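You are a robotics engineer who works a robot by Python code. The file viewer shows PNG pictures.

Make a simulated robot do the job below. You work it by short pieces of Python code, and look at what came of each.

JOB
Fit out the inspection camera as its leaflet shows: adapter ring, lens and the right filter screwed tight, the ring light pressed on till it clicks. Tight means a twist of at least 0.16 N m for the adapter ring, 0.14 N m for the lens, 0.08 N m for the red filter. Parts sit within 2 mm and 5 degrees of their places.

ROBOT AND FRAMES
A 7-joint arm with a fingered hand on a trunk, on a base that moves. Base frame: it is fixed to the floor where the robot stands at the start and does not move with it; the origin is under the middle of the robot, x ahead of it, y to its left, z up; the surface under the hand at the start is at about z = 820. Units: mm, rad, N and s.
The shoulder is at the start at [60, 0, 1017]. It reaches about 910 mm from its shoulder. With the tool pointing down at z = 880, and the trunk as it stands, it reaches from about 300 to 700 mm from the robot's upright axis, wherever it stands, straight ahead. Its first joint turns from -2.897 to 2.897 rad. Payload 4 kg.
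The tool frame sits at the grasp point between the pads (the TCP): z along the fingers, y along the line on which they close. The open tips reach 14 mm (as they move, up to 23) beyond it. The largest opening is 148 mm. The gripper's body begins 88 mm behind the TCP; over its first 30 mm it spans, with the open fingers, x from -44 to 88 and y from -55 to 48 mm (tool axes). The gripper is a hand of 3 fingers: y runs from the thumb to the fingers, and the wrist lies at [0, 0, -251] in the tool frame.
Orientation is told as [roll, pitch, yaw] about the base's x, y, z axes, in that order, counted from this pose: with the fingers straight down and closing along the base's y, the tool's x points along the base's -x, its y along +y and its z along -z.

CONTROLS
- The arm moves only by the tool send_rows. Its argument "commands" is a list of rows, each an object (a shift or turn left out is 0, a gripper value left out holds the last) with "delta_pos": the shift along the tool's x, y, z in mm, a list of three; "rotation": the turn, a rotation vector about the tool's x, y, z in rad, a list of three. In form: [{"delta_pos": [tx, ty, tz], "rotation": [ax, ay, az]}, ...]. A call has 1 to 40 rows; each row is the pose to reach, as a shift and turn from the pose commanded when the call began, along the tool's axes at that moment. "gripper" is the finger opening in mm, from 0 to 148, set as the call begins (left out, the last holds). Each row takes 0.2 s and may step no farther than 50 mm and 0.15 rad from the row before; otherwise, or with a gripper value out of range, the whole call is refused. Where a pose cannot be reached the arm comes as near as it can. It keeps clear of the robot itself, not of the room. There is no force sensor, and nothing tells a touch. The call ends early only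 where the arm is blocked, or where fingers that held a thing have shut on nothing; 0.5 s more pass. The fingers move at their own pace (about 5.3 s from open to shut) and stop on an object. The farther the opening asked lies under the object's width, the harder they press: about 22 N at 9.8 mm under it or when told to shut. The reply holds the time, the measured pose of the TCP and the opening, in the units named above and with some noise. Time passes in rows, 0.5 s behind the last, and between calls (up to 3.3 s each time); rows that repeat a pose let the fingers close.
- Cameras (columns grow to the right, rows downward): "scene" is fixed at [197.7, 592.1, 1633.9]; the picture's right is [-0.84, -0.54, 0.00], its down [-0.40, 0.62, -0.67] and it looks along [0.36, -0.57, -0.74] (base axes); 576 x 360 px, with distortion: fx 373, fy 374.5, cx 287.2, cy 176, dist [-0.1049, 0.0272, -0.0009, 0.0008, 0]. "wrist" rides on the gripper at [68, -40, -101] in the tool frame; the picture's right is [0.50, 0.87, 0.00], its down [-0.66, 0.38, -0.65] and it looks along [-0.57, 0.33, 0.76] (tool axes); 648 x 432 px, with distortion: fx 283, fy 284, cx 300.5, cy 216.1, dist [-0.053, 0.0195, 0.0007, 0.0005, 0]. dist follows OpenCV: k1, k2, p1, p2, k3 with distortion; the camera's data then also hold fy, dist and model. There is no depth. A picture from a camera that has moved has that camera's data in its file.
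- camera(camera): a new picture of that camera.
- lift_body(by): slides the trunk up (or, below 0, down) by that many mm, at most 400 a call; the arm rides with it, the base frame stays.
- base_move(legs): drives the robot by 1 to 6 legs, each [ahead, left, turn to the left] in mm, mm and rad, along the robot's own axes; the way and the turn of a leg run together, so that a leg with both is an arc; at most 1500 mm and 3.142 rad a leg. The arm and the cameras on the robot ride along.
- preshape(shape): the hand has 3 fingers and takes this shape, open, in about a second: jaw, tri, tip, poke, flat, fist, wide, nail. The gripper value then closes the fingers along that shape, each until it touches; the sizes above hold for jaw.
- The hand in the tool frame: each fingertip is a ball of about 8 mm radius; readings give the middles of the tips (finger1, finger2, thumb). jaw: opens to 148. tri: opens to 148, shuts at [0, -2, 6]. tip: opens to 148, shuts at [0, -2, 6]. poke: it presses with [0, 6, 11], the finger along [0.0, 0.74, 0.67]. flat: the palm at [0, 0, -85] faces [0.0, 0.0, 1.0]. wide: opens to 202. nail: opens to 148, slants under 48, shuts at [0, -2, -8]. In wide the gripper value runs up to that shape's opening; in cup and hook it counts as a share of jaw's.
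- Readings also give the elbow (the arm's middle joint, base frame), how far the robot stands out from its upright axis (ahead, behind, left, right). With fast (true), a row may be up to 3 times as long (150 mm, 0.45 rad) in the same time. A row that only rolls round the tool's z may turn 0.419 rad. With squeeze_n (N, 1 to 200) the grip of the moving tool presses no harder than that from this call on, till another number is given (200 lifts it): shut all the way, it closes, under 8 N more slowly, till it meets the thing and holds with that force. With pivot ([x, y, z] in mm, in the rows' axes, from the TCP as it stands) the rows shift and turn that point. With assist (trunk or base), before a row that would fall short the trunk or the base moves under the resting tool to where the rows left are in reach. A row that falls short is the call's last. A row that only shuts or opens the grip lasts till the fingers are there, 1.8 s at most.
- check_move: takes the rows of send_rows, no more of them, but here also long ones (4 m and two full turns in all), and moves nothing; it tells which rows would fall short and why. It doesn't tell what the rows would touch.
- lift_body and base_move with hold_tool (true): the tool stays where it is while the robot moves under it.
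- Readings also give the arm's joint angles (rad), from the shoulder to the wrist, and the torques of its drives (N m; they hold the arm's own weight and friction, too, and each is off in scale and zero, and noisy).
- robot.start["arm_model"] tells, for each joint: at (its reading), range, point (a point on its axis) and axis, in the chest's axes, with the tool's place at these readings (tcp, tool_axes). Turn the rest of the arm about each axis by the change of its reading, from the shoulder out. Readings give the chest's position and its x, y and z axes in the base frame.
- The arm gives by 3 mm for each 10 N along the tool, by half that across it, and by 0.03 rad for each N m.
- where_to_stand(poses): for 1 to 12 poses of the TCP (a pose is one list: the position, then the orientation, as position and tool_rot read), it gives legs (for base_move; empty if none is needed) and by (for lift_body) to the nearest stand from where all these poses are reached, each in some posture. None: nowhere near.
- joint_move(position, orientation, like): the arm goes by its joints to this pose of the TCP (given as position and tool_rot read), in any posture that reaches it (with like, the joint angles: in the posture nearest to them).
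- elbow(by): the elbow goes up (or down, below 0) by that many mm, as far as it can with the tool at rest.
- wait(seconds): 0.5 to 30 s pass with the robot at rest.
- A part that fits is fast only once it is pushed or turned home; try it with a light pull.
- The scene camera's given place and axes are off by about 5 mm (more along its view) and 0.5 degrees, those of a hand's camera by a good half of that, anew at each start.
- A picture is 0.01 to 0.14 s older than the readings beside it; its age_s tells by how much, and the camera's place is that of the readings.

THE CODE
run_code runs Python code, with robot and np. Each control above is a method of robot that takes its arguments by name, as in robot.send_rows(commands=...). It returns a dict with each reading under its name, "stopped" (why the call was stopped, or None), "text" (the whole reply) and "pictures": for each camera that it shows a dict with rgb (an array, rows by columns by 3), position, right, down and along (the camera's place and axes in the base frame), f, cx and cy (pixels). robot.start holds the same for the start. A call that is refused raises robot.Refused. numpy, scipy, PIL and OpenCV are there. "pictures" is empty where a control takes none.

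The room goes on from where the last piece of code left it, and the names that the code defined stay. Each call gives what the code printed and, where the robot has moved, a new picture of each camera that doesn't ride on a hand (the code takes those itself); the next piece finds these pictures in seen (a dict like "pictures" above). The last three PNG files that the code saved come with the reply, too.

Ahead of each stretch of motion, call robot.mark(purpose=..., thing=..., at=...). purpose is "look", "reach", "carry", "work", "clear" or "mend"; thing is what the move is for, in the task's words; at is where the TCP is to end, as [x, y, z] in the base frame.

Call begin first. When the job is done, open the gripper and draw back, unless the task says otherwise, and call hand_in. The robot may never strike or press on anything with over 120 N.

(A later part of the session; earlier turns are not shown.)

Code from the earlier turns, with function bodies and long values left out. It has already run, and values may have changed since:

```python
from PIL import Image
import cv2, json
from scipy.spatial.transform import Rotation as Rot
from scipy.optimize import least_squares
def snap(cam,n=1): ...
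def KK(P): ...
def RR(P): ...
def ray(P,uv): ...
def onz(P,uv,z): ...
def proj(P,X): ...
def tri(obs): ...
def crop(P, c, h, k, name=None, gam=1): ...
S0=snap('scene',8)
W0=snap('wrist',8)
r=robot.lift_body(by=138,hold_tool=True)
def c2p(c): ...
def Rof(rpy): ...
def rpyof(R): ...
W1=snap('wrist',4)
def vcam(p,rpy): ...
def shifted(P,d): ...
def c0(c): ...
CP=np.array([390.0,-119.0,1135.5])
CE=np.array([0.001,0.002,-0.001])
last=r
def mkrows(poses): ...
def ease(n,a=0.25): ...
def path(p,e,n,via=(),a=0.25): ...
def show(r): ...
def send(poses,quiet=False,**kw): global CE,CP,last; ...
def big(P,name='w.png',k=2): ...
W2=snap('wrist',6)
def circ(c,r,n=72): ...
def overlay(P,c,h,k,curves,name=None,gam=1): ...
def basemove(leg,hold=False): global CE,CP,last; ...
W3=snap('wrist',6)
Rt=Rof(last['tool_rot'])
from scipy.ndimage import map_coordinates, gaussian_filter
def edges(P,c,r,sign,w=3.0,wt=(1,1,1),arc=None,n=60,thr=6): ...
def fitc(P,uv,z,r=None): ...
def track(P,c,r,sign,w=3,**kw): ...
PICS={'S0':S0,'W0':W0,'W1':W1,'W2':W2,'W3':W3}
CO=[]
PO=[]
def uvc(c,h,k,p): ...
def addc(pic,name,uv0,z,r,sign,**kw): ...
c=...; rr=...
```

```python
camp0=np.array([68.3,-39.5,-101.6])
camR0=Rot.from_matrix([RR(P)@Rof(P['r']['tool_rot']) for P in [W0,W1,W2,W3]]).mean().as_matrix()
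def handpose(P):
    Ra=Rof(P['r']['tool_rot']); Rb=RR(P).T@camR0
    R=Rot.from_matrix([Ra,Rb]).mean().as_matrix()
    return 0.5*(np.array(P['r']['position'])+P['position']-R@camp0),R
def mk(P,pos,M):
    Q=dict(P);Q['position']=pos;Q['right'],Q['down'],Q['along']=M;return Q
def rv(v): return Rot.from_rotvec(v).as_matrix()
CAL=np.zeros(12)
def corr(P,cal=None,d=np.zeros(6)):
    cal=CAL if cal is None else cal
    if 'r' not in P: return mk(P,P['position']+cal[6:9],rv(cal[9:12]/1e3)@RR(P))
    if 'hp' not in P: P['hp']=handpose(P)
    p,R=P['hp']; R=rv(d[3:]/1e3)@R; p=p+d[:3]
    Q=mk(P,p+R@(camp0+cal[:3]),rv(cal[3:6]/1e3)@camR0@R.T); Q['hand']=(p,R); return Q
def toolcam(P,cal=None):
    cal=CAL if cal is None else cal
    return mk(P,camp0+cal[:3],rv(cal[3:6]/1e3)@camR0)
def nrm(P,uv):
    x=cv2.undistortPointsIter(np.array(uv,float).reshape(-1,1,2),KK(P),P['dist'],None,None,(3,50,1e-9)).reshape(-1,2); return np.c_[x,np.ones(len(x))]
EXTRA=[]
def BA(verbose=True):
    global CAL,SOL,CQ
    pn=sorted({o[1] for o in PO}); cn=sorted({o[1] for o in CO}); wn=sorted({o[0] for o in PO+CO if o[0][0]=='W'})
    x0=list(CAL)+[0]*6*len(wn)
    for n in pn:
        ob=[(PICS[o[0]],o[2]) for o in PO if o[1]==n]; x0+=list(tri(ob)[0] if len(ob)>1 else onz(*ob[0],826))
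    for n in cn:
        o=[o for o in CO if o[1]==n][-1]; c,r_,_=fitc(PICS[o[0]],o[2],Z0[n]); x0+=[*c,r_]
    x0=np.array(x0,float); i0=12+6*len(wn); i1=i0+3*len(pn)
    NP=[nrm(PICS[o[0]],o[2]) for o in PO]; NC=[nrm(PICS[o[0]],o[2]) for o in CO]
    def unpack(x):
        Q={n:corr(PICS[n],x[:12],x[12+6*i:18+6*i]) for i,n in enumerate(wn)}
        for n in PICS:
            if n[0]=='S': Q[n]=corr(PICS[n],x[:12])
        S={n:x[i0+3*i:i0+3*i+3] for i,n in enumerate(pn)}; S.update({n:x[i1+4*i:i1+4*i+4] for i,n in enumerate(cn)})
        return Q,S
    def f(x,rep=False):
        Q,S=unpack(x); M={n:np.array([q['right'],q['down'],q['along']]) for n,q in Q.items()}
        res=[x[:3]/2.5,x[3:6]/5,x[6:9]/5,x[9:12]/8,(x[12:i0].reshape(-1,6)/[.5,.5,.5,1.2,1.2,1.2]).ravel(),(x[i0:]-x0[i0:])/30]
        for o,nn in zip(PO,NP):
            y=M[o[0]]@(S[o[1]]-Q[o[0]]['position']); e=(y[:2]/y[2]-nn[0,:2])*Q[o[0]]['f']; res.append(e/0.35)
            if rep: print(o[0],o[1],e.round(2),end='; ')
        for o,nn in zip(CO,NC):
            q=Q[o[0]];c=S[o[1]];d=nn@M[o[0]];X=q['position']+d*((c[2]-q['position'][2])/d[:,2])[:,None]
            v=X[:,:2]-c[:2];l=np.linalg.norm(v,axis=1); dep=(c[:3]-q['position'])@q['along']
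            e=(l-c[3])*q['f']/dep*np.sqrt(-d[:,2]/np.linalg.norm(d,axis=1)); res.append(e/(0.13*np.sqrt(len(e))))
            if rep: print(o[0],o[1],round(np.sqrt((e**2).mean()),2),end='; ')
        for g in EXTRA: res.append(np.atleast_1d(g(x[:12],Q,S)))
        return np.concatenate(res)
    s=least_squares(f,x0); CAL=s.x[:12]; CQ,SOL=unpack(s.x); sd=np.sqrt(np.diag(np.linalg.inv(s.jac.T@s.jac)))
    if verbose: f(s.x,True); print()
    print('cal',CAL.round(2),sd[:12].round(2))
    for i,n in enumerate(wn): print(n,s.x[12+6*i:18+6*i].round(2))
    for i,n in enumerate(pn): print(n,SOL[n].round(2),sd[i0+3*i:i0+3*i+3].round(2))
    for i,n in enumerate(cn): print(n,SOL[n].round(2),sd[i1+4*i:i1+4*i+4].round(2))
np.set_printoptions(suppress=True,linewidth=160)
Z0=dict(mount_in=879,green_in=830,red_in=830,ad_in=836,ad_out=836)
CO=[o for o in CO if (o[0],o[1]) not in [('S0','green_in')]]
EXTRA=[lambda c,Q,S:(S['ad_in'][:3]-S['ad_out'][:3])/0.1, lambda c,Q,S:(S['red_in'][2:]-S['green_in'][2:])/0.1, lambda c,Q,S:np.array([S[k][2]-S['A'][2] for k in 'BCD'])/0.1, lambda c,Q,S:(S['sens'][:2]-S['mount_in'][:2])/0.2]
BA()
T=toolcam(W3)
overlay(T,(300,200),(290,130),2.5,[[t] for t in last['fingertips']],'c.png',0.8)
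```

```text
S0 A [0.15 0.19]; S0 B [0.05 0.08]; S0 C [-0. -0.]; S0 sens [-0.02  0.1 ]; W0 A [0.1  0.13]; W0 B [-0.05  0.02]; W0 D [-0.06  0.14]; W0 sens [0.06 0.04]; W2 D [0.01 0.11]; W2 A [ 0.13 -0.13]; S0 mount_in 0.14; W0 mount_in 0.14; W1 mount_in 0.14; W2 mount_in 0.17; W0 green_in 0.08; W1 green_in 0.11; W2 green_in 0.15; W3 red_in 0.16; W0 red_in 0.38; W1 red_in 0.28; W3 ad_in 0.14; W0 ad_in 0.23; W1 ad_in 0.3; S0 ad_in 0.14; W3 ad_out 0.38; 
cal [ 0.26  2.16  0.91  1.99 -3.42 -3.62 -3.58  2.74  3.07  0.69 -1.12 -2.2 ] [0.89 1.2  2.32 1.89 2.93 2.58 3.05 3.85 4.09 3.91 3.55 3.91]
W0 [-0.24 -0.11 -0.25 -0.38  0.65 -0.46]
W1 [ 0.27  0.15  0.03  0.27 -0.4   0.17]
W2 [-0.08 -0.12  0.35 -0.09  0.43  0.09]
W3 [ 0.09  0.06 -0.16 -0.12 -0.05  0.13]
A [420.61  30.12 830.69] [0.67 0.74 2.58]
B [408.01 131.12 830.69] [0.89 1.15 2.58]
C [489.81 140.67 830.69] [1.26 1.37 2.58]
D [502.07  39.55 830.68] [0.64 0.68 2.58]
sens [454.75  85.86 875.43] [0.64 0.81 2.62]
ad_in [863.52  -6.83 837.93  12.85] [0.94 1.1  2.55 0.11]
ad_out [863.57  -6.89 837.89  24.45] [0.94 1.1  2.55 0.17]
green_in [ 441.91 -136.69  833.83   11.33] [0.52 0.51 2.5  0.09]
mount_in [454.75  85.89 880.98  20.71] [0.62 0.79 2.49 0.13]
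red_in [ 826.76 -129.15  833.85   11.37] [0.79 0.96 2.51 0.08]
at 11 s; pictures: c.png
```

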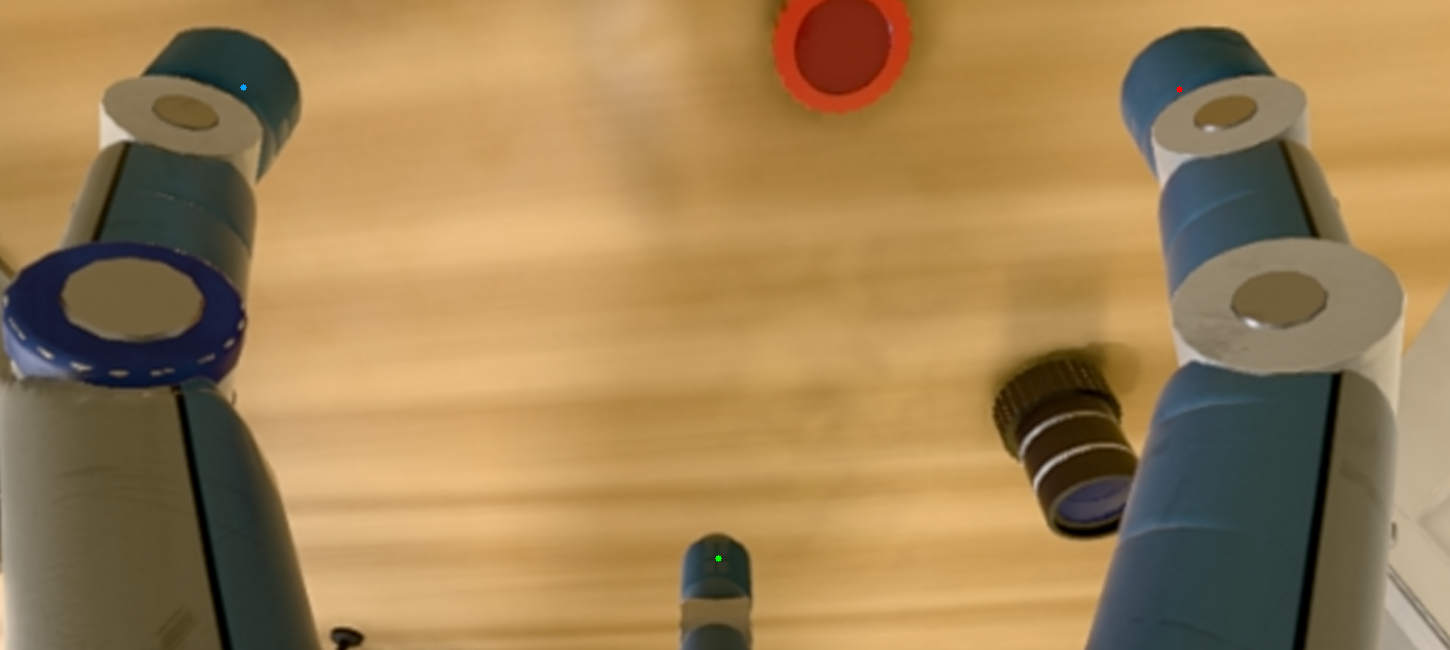

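```python
u=(SOL['B']-SOL['A']+SOL['C']-SOL['D'])[:2];u/=np.linalg.norm(u);nw=np.array([u[1],-u[0]]);print(nw,np.degrees(np.arctan2(nw[1],nw[0])))
e1=onz(CQ['S0'],np.array([740,272])/3-1/3,822);e2=onz(CQ['S0'],np.array([175,900])/3-1/3,822)
u=(e2-e1)[:2];u/=np.linalg.norm(u);nw=np.array([u[1],-u[0]]);print(nw,np.degrees(np.arctan2(nw[1],nw[0])))
print('edge',e1[:2]@nw,'adapter',SOL['ad_in'][:2]@nw,[onz(CQ['W0'],np.array(a)/2-.25,822)[:2]@nw for a in [(245,522),(560,597)]])
crop(W0,(45,62),(45,30),14,'c.png')
crop(S0,(335,112),(35,22),18,'c2.png')
ps=path([863.5,-7,868],[0,0,-1.44],19,via=[[835,-40,900]],a=0.2)
print(robot.check_move(commands=mkrows(ps+[([863.5,-7,843],[0,0,-1.44])]))['text'])
```

```text
[0.99251805 0.12209796] 7.013197267293746
[0.99175747 0.12812933] 7.3615069172702885
edge 907.5788747448647 adapter 855.5323508732537 [np.float64(910.2844972753405), np.float64(911.5104559914237)]
every row is in reach
fingertips at the last pose, as now bent (base frame): [[893.0, 67.0, 838.0], [911.0, -74.0, 838.0], [780.0, -19.0, 838.0]]
at 11 s; pictures: scene, c.png, c2.png
```

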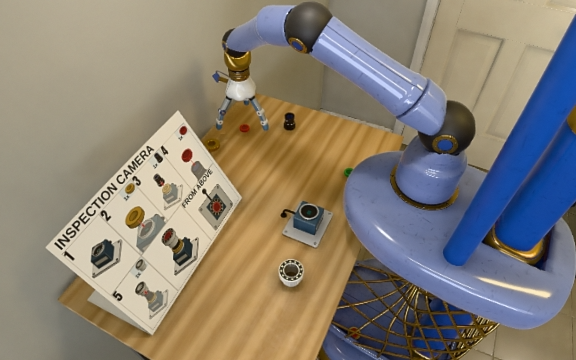

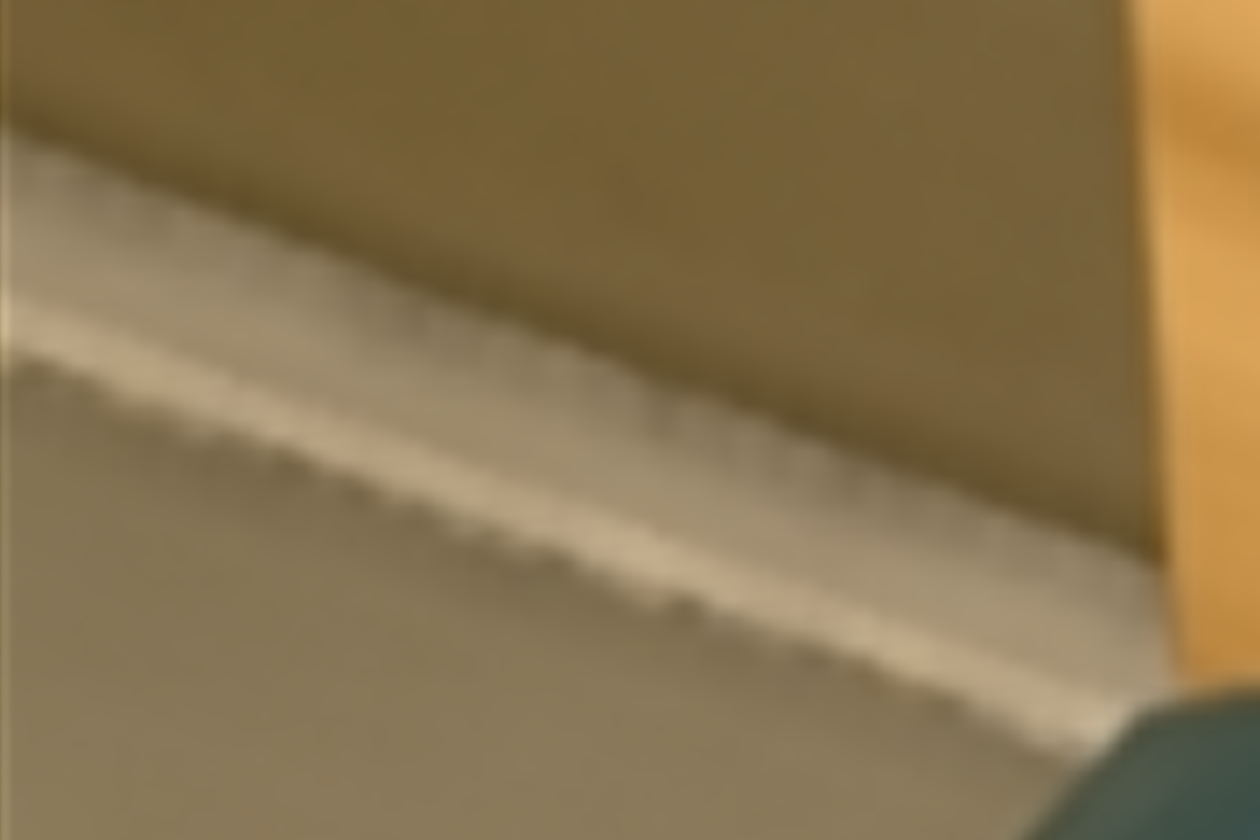

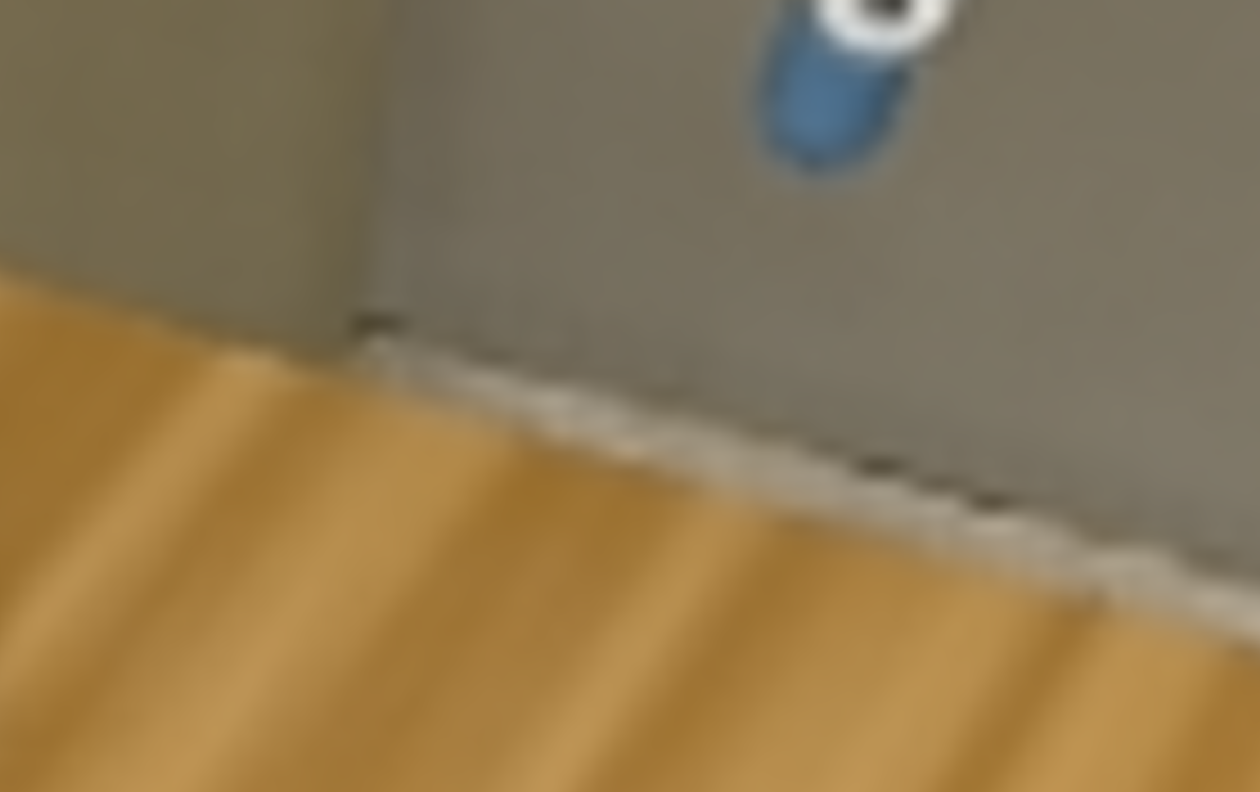

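```python
print([onz(CQ['W0'],uvc((45,62),(45,30),14,a),0)[:2]@nw for a in [(10,125),(600,355),(1150,562)]])
for z in [80,100,120]:
    print(z,[round(onz(CQ['W0'],uvc((45,62),(45,30),14,a),z)[:2]@nw) for a in [(10,300),(600,522),(1080,700),(10,350),(600,578),(1070,760)]],onz(CQ['S0'],uvc((335,112),(35,22),18,(358,328)),z)[:2]@nw)
S3=snap('scene',4); Q=corr(S3)
overlay(Q,(250,70),(60,68),8,[circ([799.4,-100.2,905.8+251],50),circ([799.4,-100.2,905.8+190],50),circ([799.4,-100.2,905.8+100],50)],'c.png',0.8);
```

```text
[np.float64(905.2813973259948), np.float64(907.5484005690112), np.float64(908.7907341317679)]
80 [913, 915, 916, 927, 931, 935] 933.3891916081727
100 [902, 904, 906, 916, 920, 924] 924.8513881134495
120 [892, 893, 895, 905, 909, 913] 916.3135846187262
at 11 s; pictures: c.png
```

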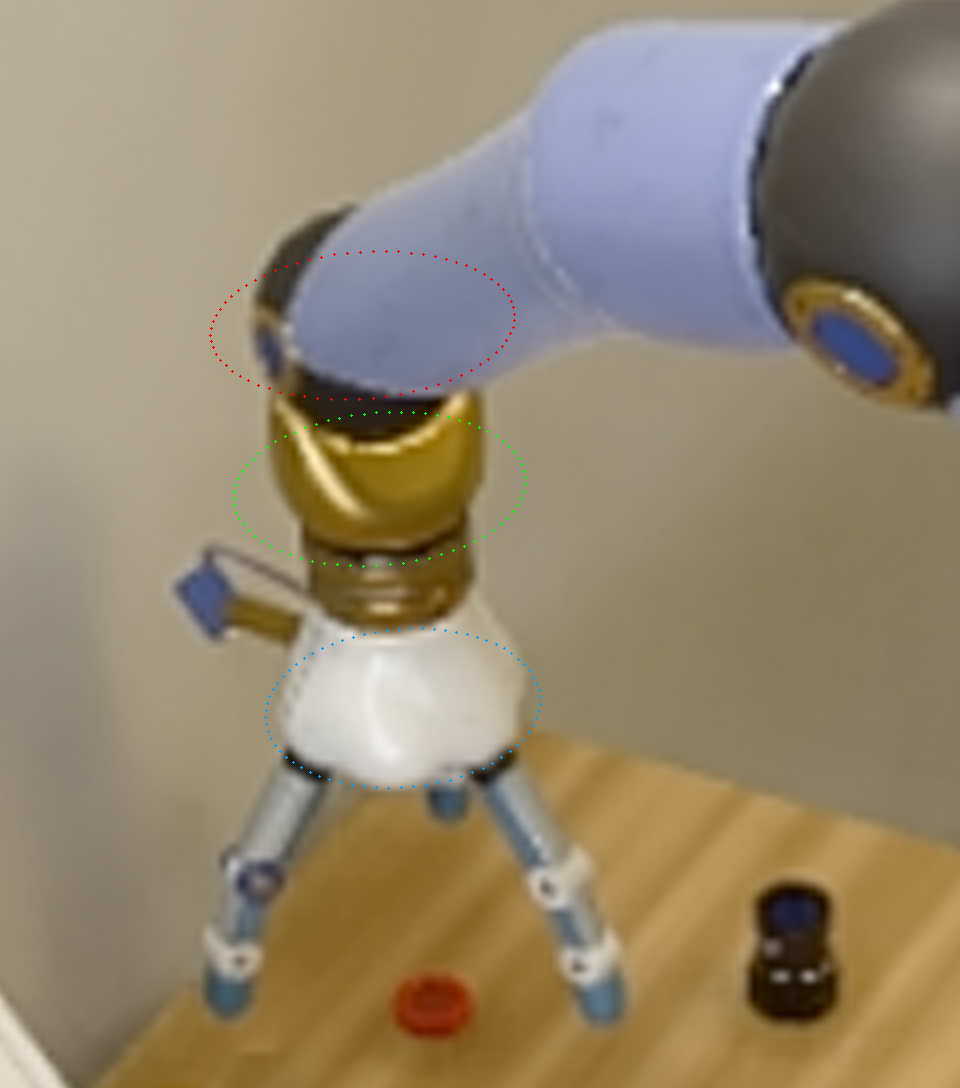

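```python
CP=np.array([799.3,-100.2,905.7])
robot.mark(purpose='reach',thing='adapter ring',at=[863.5,-7,844])
send(path([863.5,-7,868],[0,0,-1.44],19,via=[[830,-40,900]],a=0.2),gripper=66)
def wpic(n,k=6):
    P=snap('wrist',k);P['r']=last;PICS[n]=P;return P
W4=wpic('W4'); big(W4)
print(handpose(W4)[0])
overlay(corr(W4),(300,170),(110,90),6,[circ(SOL['ad_in'],SOL['ad_in'][3]),circ(SOL['ad_out'],SOL['ad_out'][3])]+[[W4['hp'][0]+W4['hp'][1]@t] for t in np.array(last['fingertips'])],'c.png',0.8);
```

```text
t 14.8 pos [862.5, -7.8, 868.3] rot [0.007, 0.003, -1.443] open 65.4 stop None | cmd [863.5  -7.  868. ] [ 0.    0.   -1.44]
   q [-0.12, 1.236, -0.094, 0.803, 0.103, 1.101, -0.087] tq [-0.1, -22.83, -0.24, -5.7, 0.11, -0.12, -0.09] tips [[34.9, 20.0, 6.2], [-35.3, 19.8, 6.4], [0.2, -40.5, 6.2]] chest [169.7, -60.4, 1154.8]
[863.14936577  -7.27346033 868.4416389 ]
at 15 s; pictures: scene, w.png, c.png
```

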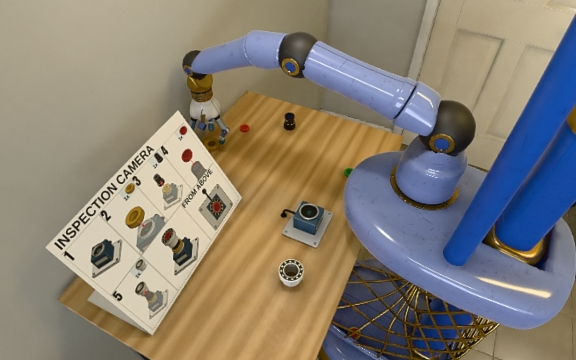

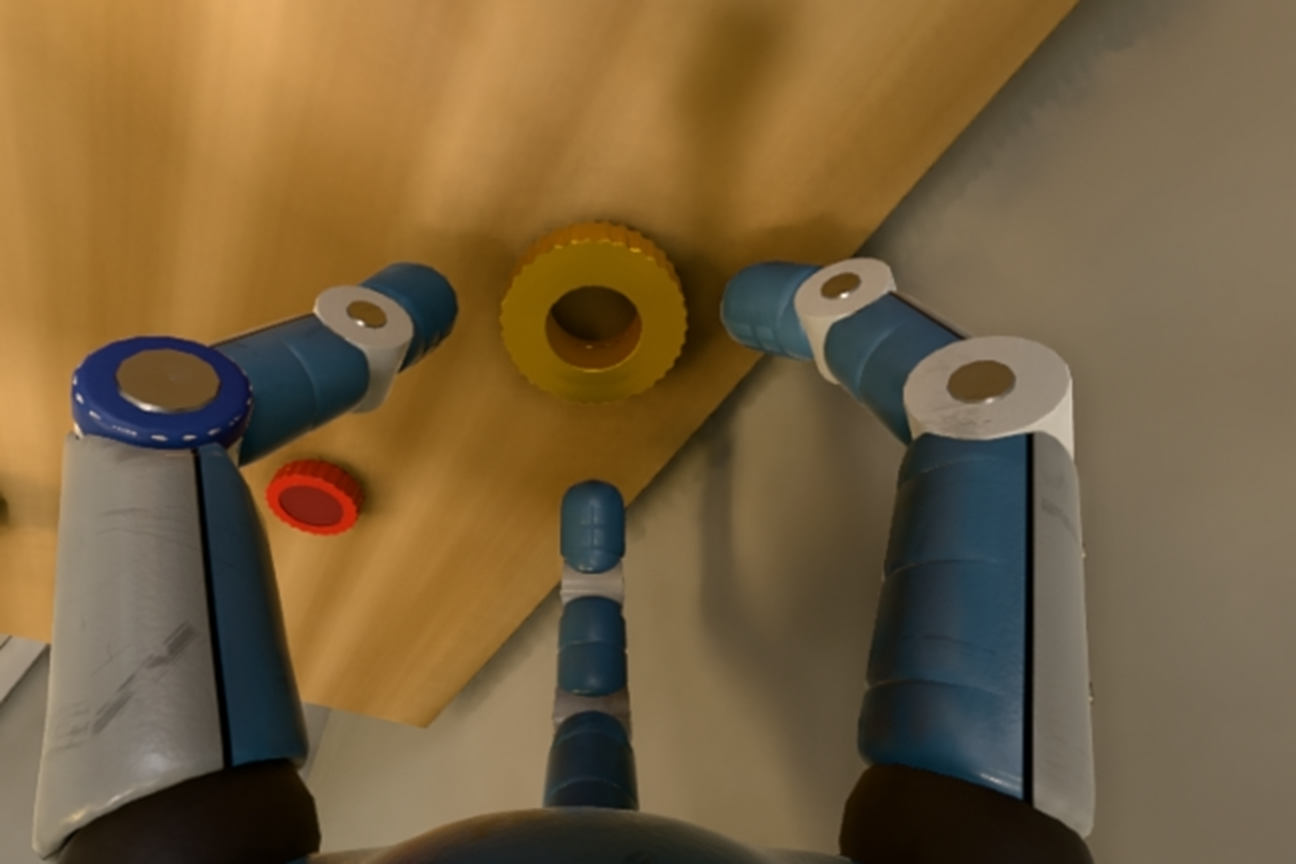

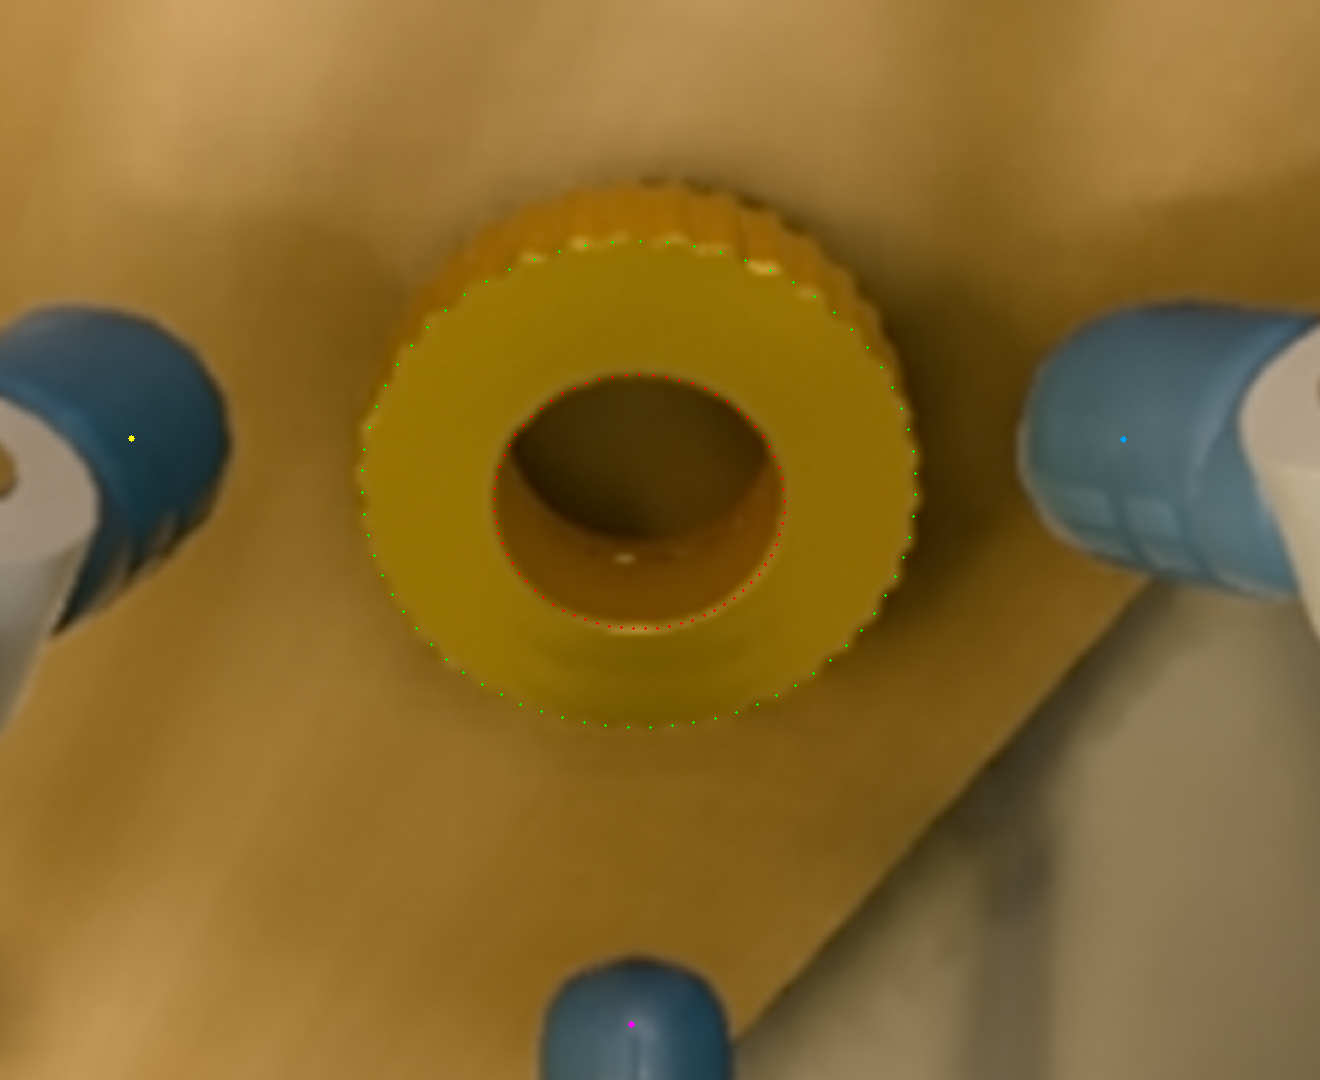

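```python
def addc2(pic,name,sign,c=None,**kw):
    Q=corr(PICS[pic]); c=SOL[name] if c is None else c; print(pic,name,end=''); CO.append((pic,name,track(Q,c[:3],c[3],sign,**kw)))
addc2('W4','ad_in',1,w=2,wt=(0,1,0),thr=3); addc2('W4','red_in',1,w=3,wt=(1,0,0),thr=3)
BA(False)
def zof(Q,uv,c,r,side):
    # height at which the ray meets the upright cylinder (side -1: near wall, +1: far wall)
    d=ray(Q,np.array(uv,float)); o=Q['position'][:2]-np.array(c[:2]); a=d[:2]@d[:2]; b=o@d[:2]; D=b*b-a*(o@o-r*r)
    return Q['position'][2]+d[2]*(-b+side*np.sqrt(max(D,0)))/a
Q=CQ['W4'];c=SOL['ad_in']
f=lambda p:uvc((300,170),(110,90),6,p)
print('flange top/bottom',zof(Q,f((640,240)),c,24.6,-1),zof(Q,f((640,183)),c,24.8,-1),'bore bottom',zof(Q,f((640,541)),c,c[3],1))
print('table corner',tri([(CQ['W4'],np.array([428,727])/2-.25),(CQ['S0'],np.array([740,272])/3-1/3)]))
Q=CQ['W2'];c=SOL['green_in'];f=lambda p:uvc((384,294),20,18,p)
print('filter r',fitc(Q,[f(p) for p in [(100,440),(300,578),(635,370),(400,268),(520,510)]],c[2]))
print('filter flange bottom',zof(Q,f((340,145)),c,16.2,-1))
c=SOL['mount_in'];f=lambda p:uvc((180,300),(75,55),9,p)
print('mount out',fitc(Q,[f(p) for p in [(430,651),(620,690),(750,810),(580,895),(400,858)]],c[2]))
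print('mount base',zof(Q,f((520,605)),c,24.3,-1),'floor',zof(Q,f((500,808)),c,c[3],1))
crop(W4,(158,248),32,14,'c.png',0.8);
```

```text
W4 ad_in  circle [863.25  -6.76 837.93] 12.7 0.1 60
W4 red_in  circle [ 826.88 -127.64  833.85] 11.21 0.14 60
cal [ 0.49  2.17  0.93  2.07 -3.2  -3.39 -3.92  3.06  3.19  0.69 -1.1  -2.82] [0.52 0.61 2.32 1.38 1.72 2.01 2.83 3.72 4.03 3.87 3.48 3.36]
W0 [-0.28 -0.13 -0.29 -0.33  0.86 -0.56]
W1 [ 0.24  0.12 -0.    0.32 -0.2   0.08]
W2 [-0.08 -0.08  0.17 -0.04  0.23  0.06]
W3 [ 0.07  0.07 -0.57 -0.2   0.04  0.47]
W4 [ 0.08 -0.01  0.66 -0.54  0.02 -0.13]
A [420.46  30.19 830.28] [0.61 0.68 2.5 ]
B [407.86 131.25 830.28] [0.73 1.02 2.5 ]
C [489.77 140.74 830.28] [1.17 1.28 2.5 ]
D [502.01  39.63 830.27] [0.58 0.59 2.5 ]
sens [454.62  85.95 875.09] [0.55 0.7  2.55]
ad_in [863.62  -6.98 837.71  12.8 ] [0.53 0.44 2.47 0.09]
ad_out [863.67  -7.04 837.67  24.4 ] [0.53 0.45 2.48 0.16]
green_in [ 441.79 -136.79  833.37   11.33] [0.47 0.47 2.44 0.08]
mount_in [454.61  85.98 880.65  20.73] [0.53 0.67 2.42 0.12]
red_in [ 826.95 -129.19  833.37   11.36] [0.43 0.57 2.44 0.07]
flange top/bottom 838.1895184004599 826.4558500821282 bore bottom 822.9131714021695
table corner (array([ 960.08010978, -318.17240466,  818.80538822]), [array([-0.5, -0.8]), array([-0.2, -0.3])])
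filter r (array([ 442.30342958, -136.59478247,  833.36686102]), np.float64(16.12145604996351), np.float64(0.6640248727491092))
filter flange bottom 824.1838379983296
mount out (array([454.61994674,  85.9621139 , 880.65027715]), np.float64(25.66795909178291), np.float64(0.50707597911405))
mount base 874.2225205617642 floor 874.661621461748
at 15 s; pictures: c.png
```

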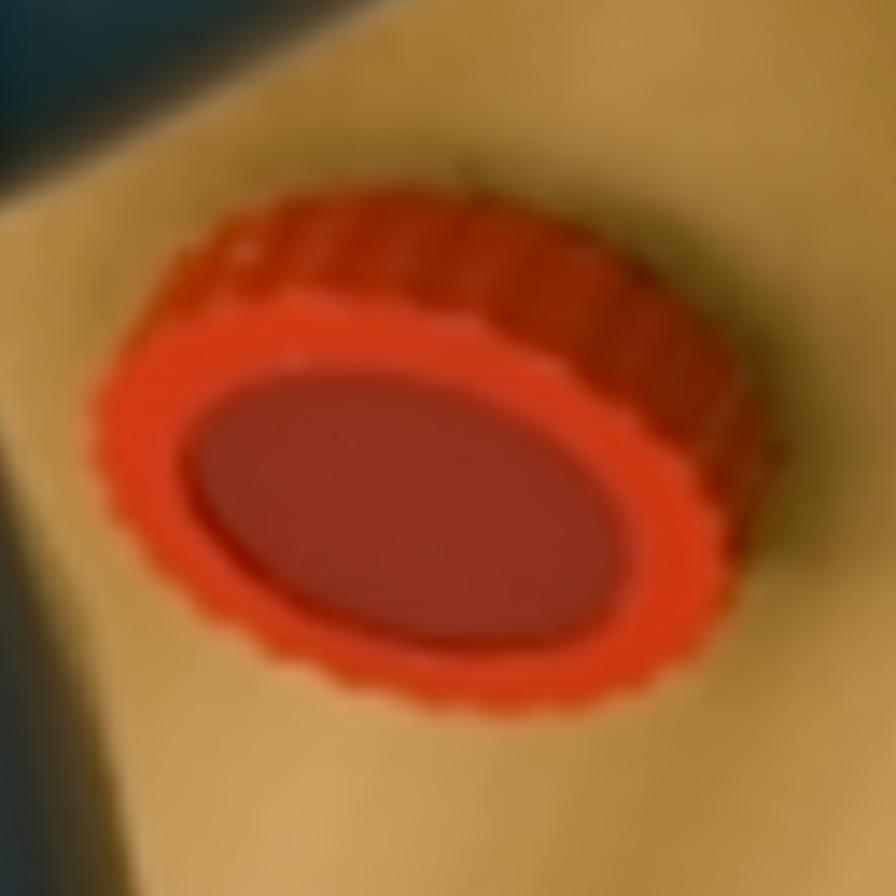

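```python
def hold(n=1): return [(CP.copy(),CE.copy())]*n
robot.mark(purpose='reach',thing='adapter ring',at=[863.8,-6.7,837.6])
send(path([863.8,-6.7,837.6],[-0.003,-0.001,-1.44],6),gripper=60)
send(hold(),gripper=0,squeeze_n=8)
W5=wpic('W5')
overlay(corr(W5),(300,200),(110,90),6,[circ(SOL['ad_in'],SOL['ad_in'][3]),circ(SOL['ad_out'],SOL['ad_out'][3])]+[[W5['hp'][0]+W5['hp'][1]@t] for t in np.array(last['fingertips'])],'c.png',0.8);
```

```text
t 16.3 pos [862.8, -6.7, 838.7] rot [-0.005, -0.002, -1.443] open 58.8 stop None | cmd [863.8  -6.7 837.6] [-0.003 -0.001 -1.44 ]
   q [-0.12, 1.311, -0.094, 0.747, 0.101, 1.093, -0.08] tq [-0.08, -23.11, -0.29, -5.41, 0.03, -0.11, -0.09] tips [[31.9, 19.2, 6.1], [-31.4, 19.4, 5.8], [-0.3, -36.9, 6.3]] chest [169.9, -60.2, 1154.8]
t 17.7 pos [862.9, -6.7, 838.9] rot [-0.004, -0.002, -1.443] open 45.2 stop None | cmd [863.8  -6.7 837.6] [-0.003 -0.001 -1.44 ]
   q [-0.12, 1.309, -0.094, 0.749, 0.101, 1.091, -0.08] tq [-0.44, -22.98, -0.37, -5.65, 0.02, -0.05, -0.05] tips [[26.4, 14.8, 5.8], [-26.5, 14.9, 5.8], [-0.3, -30.3, 5.8]] chest [169.8, -60.3, 1154.8]
at 18 s; pictures: scene, c.png
```

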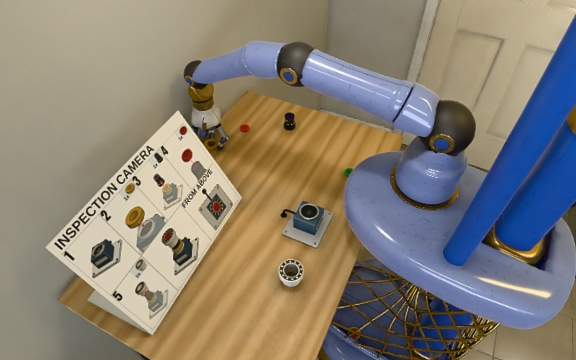

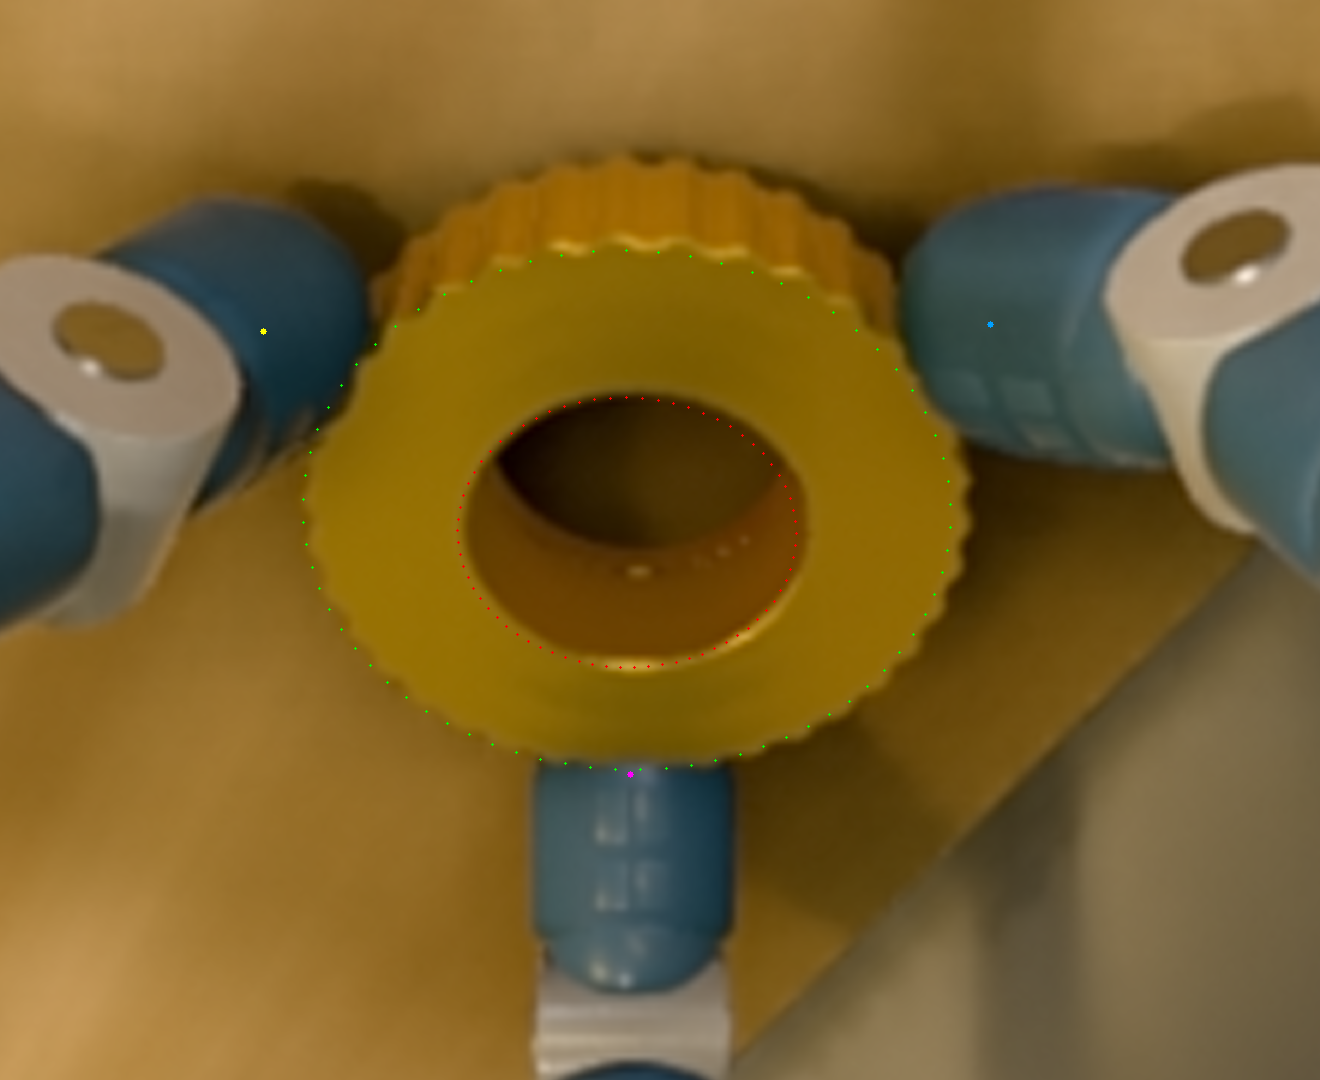

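```python
def path2(p,e,n,via=(),a=0.2,d0=0,d1=0,ar=0.12):
    ps=path(p,e,n,via,a); s=np.r_[np.zeros(d0),ease(n-d0-d1,ar),np.ones(d1)]
    return [(q[0],CE*(1-k)+np.array(e,float)*k) for q,k in zip(ps,s)]
M=SOL['mount_in'].copy()
ps=path2([M[0]+41,M[1]+50,930],[0,0,1.93],29,via=[[858,-10,935],[560,-75,935]],d0=3)
for p,e in ps[::3]: print(p.round(),round(e[2],2),(p+Rof(e)@[85,-50,-110]).round())
print(robot.check_move(commands=mkrows(ps))['text'])
robot.mark(purpose='carry',thing='adapter ring',at=[M[0],M[1],897])
send(ps)
if not last['stopped']:
    basemove([-41,-50,0])
W6=wpic('W6'); big(W6); print(handpose(W6)[0])
overlay(corr(W6),(300,180),(110,90),6,[circ(M,M[3]),circ(M,25.3)],'c.png',0.8);
```

```text
[864.  -7. 839.] -1.44 [803.  71. 949.]
[860.  -8. 854.] -1.42 [798.  69. 964.]
[836. -12. 881.] -1.08 [752.  39. 991.]
[791. -17. 902.] -0.64 [ 693.   -7. 1012.]
[733. -18. 917.] -0.2 [ 640.  -50. 1027.]
[669. -11. 926.] 0.24 [ 599.  -79. 1036.]
[605.  10. 931.] 0.69 [ 571.  -82. 1041.]
[549.  48. 932.] 1.13 [ 557.  -50. 1042.]
[509. 101. 931.] 1.57 [ 559.   16. 1041.]
[496. 134. 930.] 1.91 [ 572.   70. 1040.]
every row is in reach
fingertips at the last pose, as now bent (base frame): [[491.0, 105.0, 924.0], [472.0, 156.0, 925.0], [523.0, 146.0, 925.0]]
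t 23.7 pos [494.9, 135.0, 930.8] rot [-0.001, -0.003, 1.929] open 45.3 stop None | cmd [495.6 136.  930. ] [0.   0.   1.93]
   q [0.005, 0.473, 0.723, 2.32, -0.623, 0.539, -2.29] tq [-0.87, -10.7, 2.58, -3.37, -0.05, -0.15, 0.03] tips [[26.4, 14.8, 5.8], [-26.5, 14.9, 5.8], [-0.3, -30.3, 5.8]] chest [169.7, -60.2, 1155.1]
t 25.1 pos [455.5, 86.3, 929.6] rot [-0.001, -0.004, 1.929] open 45.3 stop None | cmd [450.4  82.8 930. ] [0.    0.    1.925]
   q [0.007, 0.471, 0.723, 2.32, -0.621, 0.539, -2.292] tq [-0.25, -10.79, 2.32, -3.51, -0.02, -0.05, -0.07] tips [[26.4, 14.8, 5.8], [-26.5, 14.9, 5.8], [-0.3, -30.3, 5.8]] chest [128.6, -109.8, 1154.7]
base [ 125.    -110.5     -0.005]
[455.42382109  86.5706555  930.30464383]
at 25 s; pictures: scene, w.png, c.png
```

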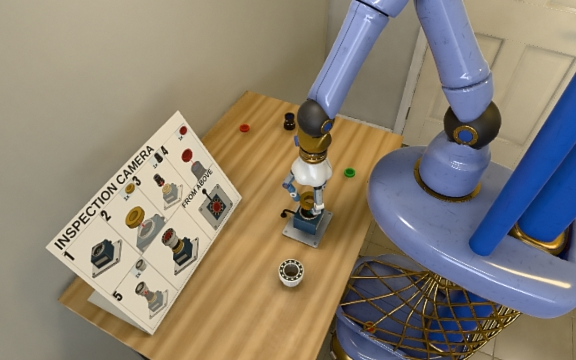

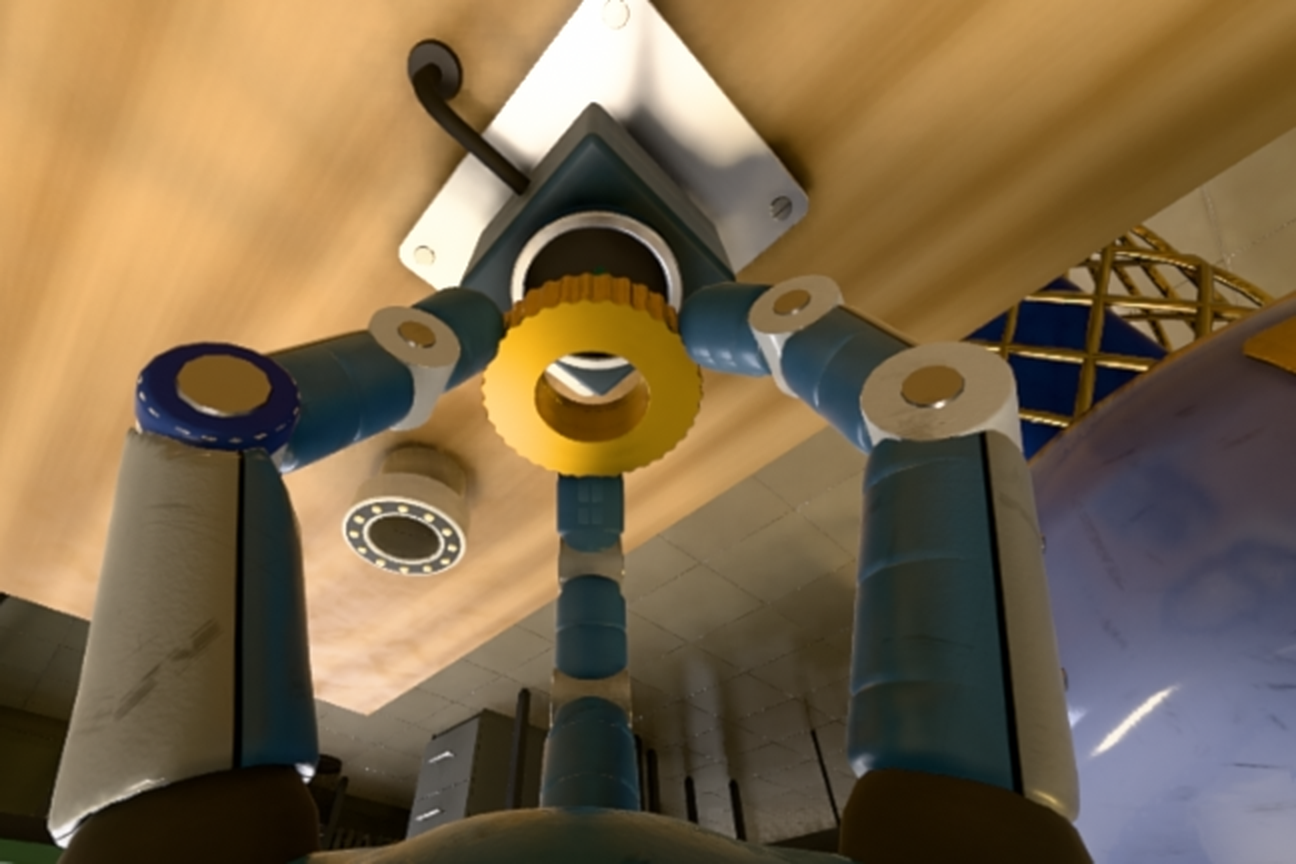

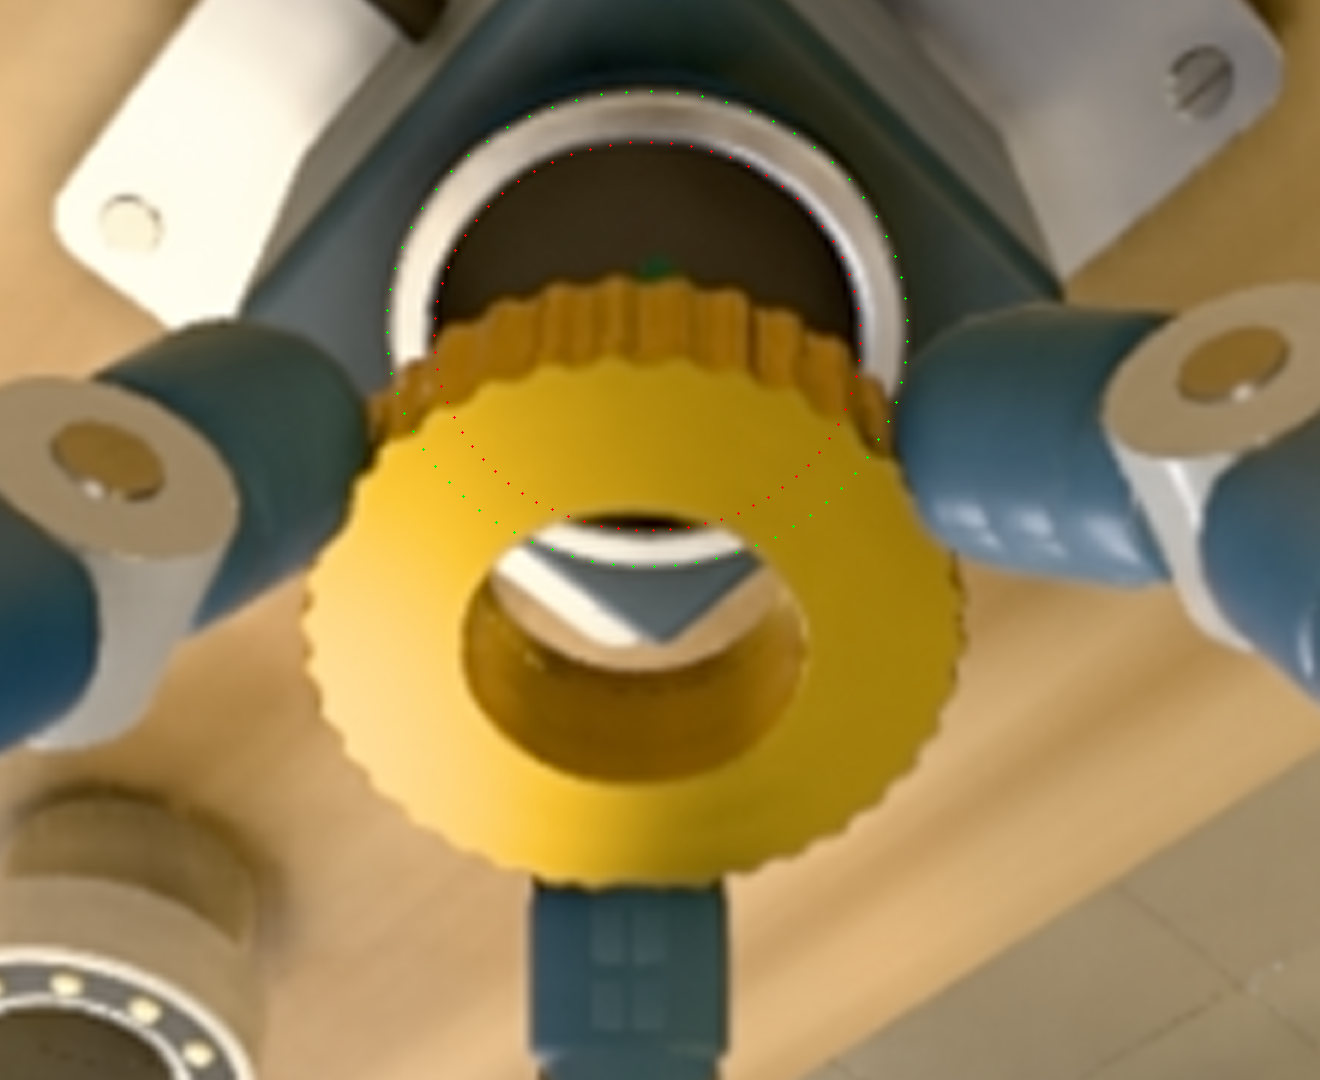

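```python
CP=np.array([454.5,86.4,930.]);CE=np.array([0,0,1.93])
f=lambda p:uvc((300,180),(110,90),6,p)
PO+=[('W6','C',f((131,225))),('W6','A',f((1201,83))),('W6','D',np.array([616,13.5])/2-.25)]
addc2('W6','mount_in',1,w=2,arc=lambda u,n:u[1]<143 or (u[1]>176 and 288<u[0]<304))
Z0['led_out']=865;Z0['led_in']=865
print(tri([(CQ['S0'],uvc((874/3,818/3),22,8,(171,155))),(corr(W6),np.array([403,536])/2-.25)]))
BA(False)
def inhand(P,z,r,sign,c0=(0,0),rtrue=None,**kw):
    T=toolcam(P); e=track(T,[c0[0],c0[1],z],r,sign,**kw)
    if rtrue:
        zs=np.arange(z-5,z+5,.1); i=np.argmin([abs(fitc(T,e,zz)[1]-rtrue) for zz in zs]); print('  by size',fitc(T,e,zs[i]))
    return e
e6=inhand(W6,1.2,12.8,1,rtrue=SOL['ad_in'][3],w=2,wt=(1,1,0),arc=lambda u,n:u[1]>195 or u[1]<177)
e5=inhand(W5,1.2,12.8,1,rtrue=SOL['ad_in'][3],w=2,wt=(0,1,0),thr=3)
print(CQ['W6']['hand'][0],rpyof(CQ['W6']['hand'][1]))
```

```text
W6 mount_in  circle [454.67  86.36 880.65] 21.38 0.09 31
(array([410.21369286, 242.14010265, 861.81280729]), [array([-0.1, -0. ]), array([0.3, 0.1])])
cal [ 0.38  2.26  1.01  1.76 -3.03 -3.6  -3.2   4.    3.79  0.72 -2.12 -2.5 ] [0.41 0.58 2.31 1.32 1.64 1.54 2.69 3.62 3.95 3.76 3.42 3.07]
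W0 [-0.28 -0.09 -0.17 -0.06  0.79 -0.56]
W1 [ 0.31  0.16  0.09  0.67 -0.27 -0.08]
W2 [-0.11 -0.03  0.22  0.27  0.52  0.22]
W3 [ 0.11  0.09 -0.56 -0.2   0.03  0.45]
W4 [ 0.02 -0.03  0.71 -0.6   0.05 -0.14]
W6 [-0.01 -0.13 -0.33 -0.41 -0.63  0.02]
A [420.33  30.27 830.17] [0.43 0.44 2.41]
B [407.95 131.41 830.17] [0.62 0.82 2.41]
C [488.9  141.07 830.17] [0.45 0.56 2.41]
D [501.22  40.11 830.14] [0.36 0.4  2.41]
sens [454.87  85.99 875.08] [0.42 0.5  2.5 ]
ad_in [863.59  -7.04 837.74  12.8 ] [0.48 0.39 2.41 0.08]
ad_out [863.65  -7.1  837.7   24.39] [0.48 0.4  2.42 0.15]
green_in [ 441.83 -136.65  833.39   11.32] [0.37 0.39 2.39 0.08]
mount_in [454.89  86.   880.78  21.08] [0.38 0.46 2.37 0.09]
red_in [ 826.91 -129.17  833.39   11.35] [0.43 0.52 2.39 0.07]
  circle [-0.2   0.31  1.2 ] 12.91 0.09 40
  by size (array([ 0.40481698, -0.02440878,  0.3       ]), np.float64(12.793079620246193), np.float64(0.08445618096326384))
  circle [0.14 0.46 1.2 ] 12.8 0.13 60
  by size (array([0.14119817, 0.46467268, 1.2       ]), np.float64(12.795612032872615), np.float64(0.12953644343895032))
[455.41160335  86.44301695 929.97662205] [-0.00205086 -0.00192106  1.92856352]
at 25 s; pictures: none, as the robot has not moved
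```

```python
M=np.array([454.8,86.15,880.7,21.1])
robot.mark(purpose='carry',thing='adapter ring',at=[M[0],M[1],896])
send(path([454.1,86.1,899.0],[0.001,0.002,2.48],7))
W7=wpic('W7'); print(handpose(W7)[0])
def scr(P,names='ABCD'):
    return [[SOL[k]] for k in names]
overlay(corr(W7),(300,150),(170,150),4,[circ(M,M[3]),circ(M,25.3)]+scr(W7),'c.png',0.8);
```

```text
t 26.8 pos [454.3, 86.2, 900.8] rot [-0.006, -0.002, 2.476] open 45.4 stop None | cmd [454.1  86.1 899. ] [0.001 0.002 2.48 ]
   q [0.019, 0.592, 0.742, 2.327, -0.864, 0.515, -2.625] tq [-0.57, -12.18, 2.68, -2.45, -0.08, -0.16, 0.0] tips [[26.4, 14.8, 5.8], [-26.5, 14.9, 5.8], [-0.3, -30.3, 5.8]] chest [128.6, -109.7, 1154.7]
[454.63060445  86.68766688 900.97635952]
at 27 s; pictures: scene, c.png
```

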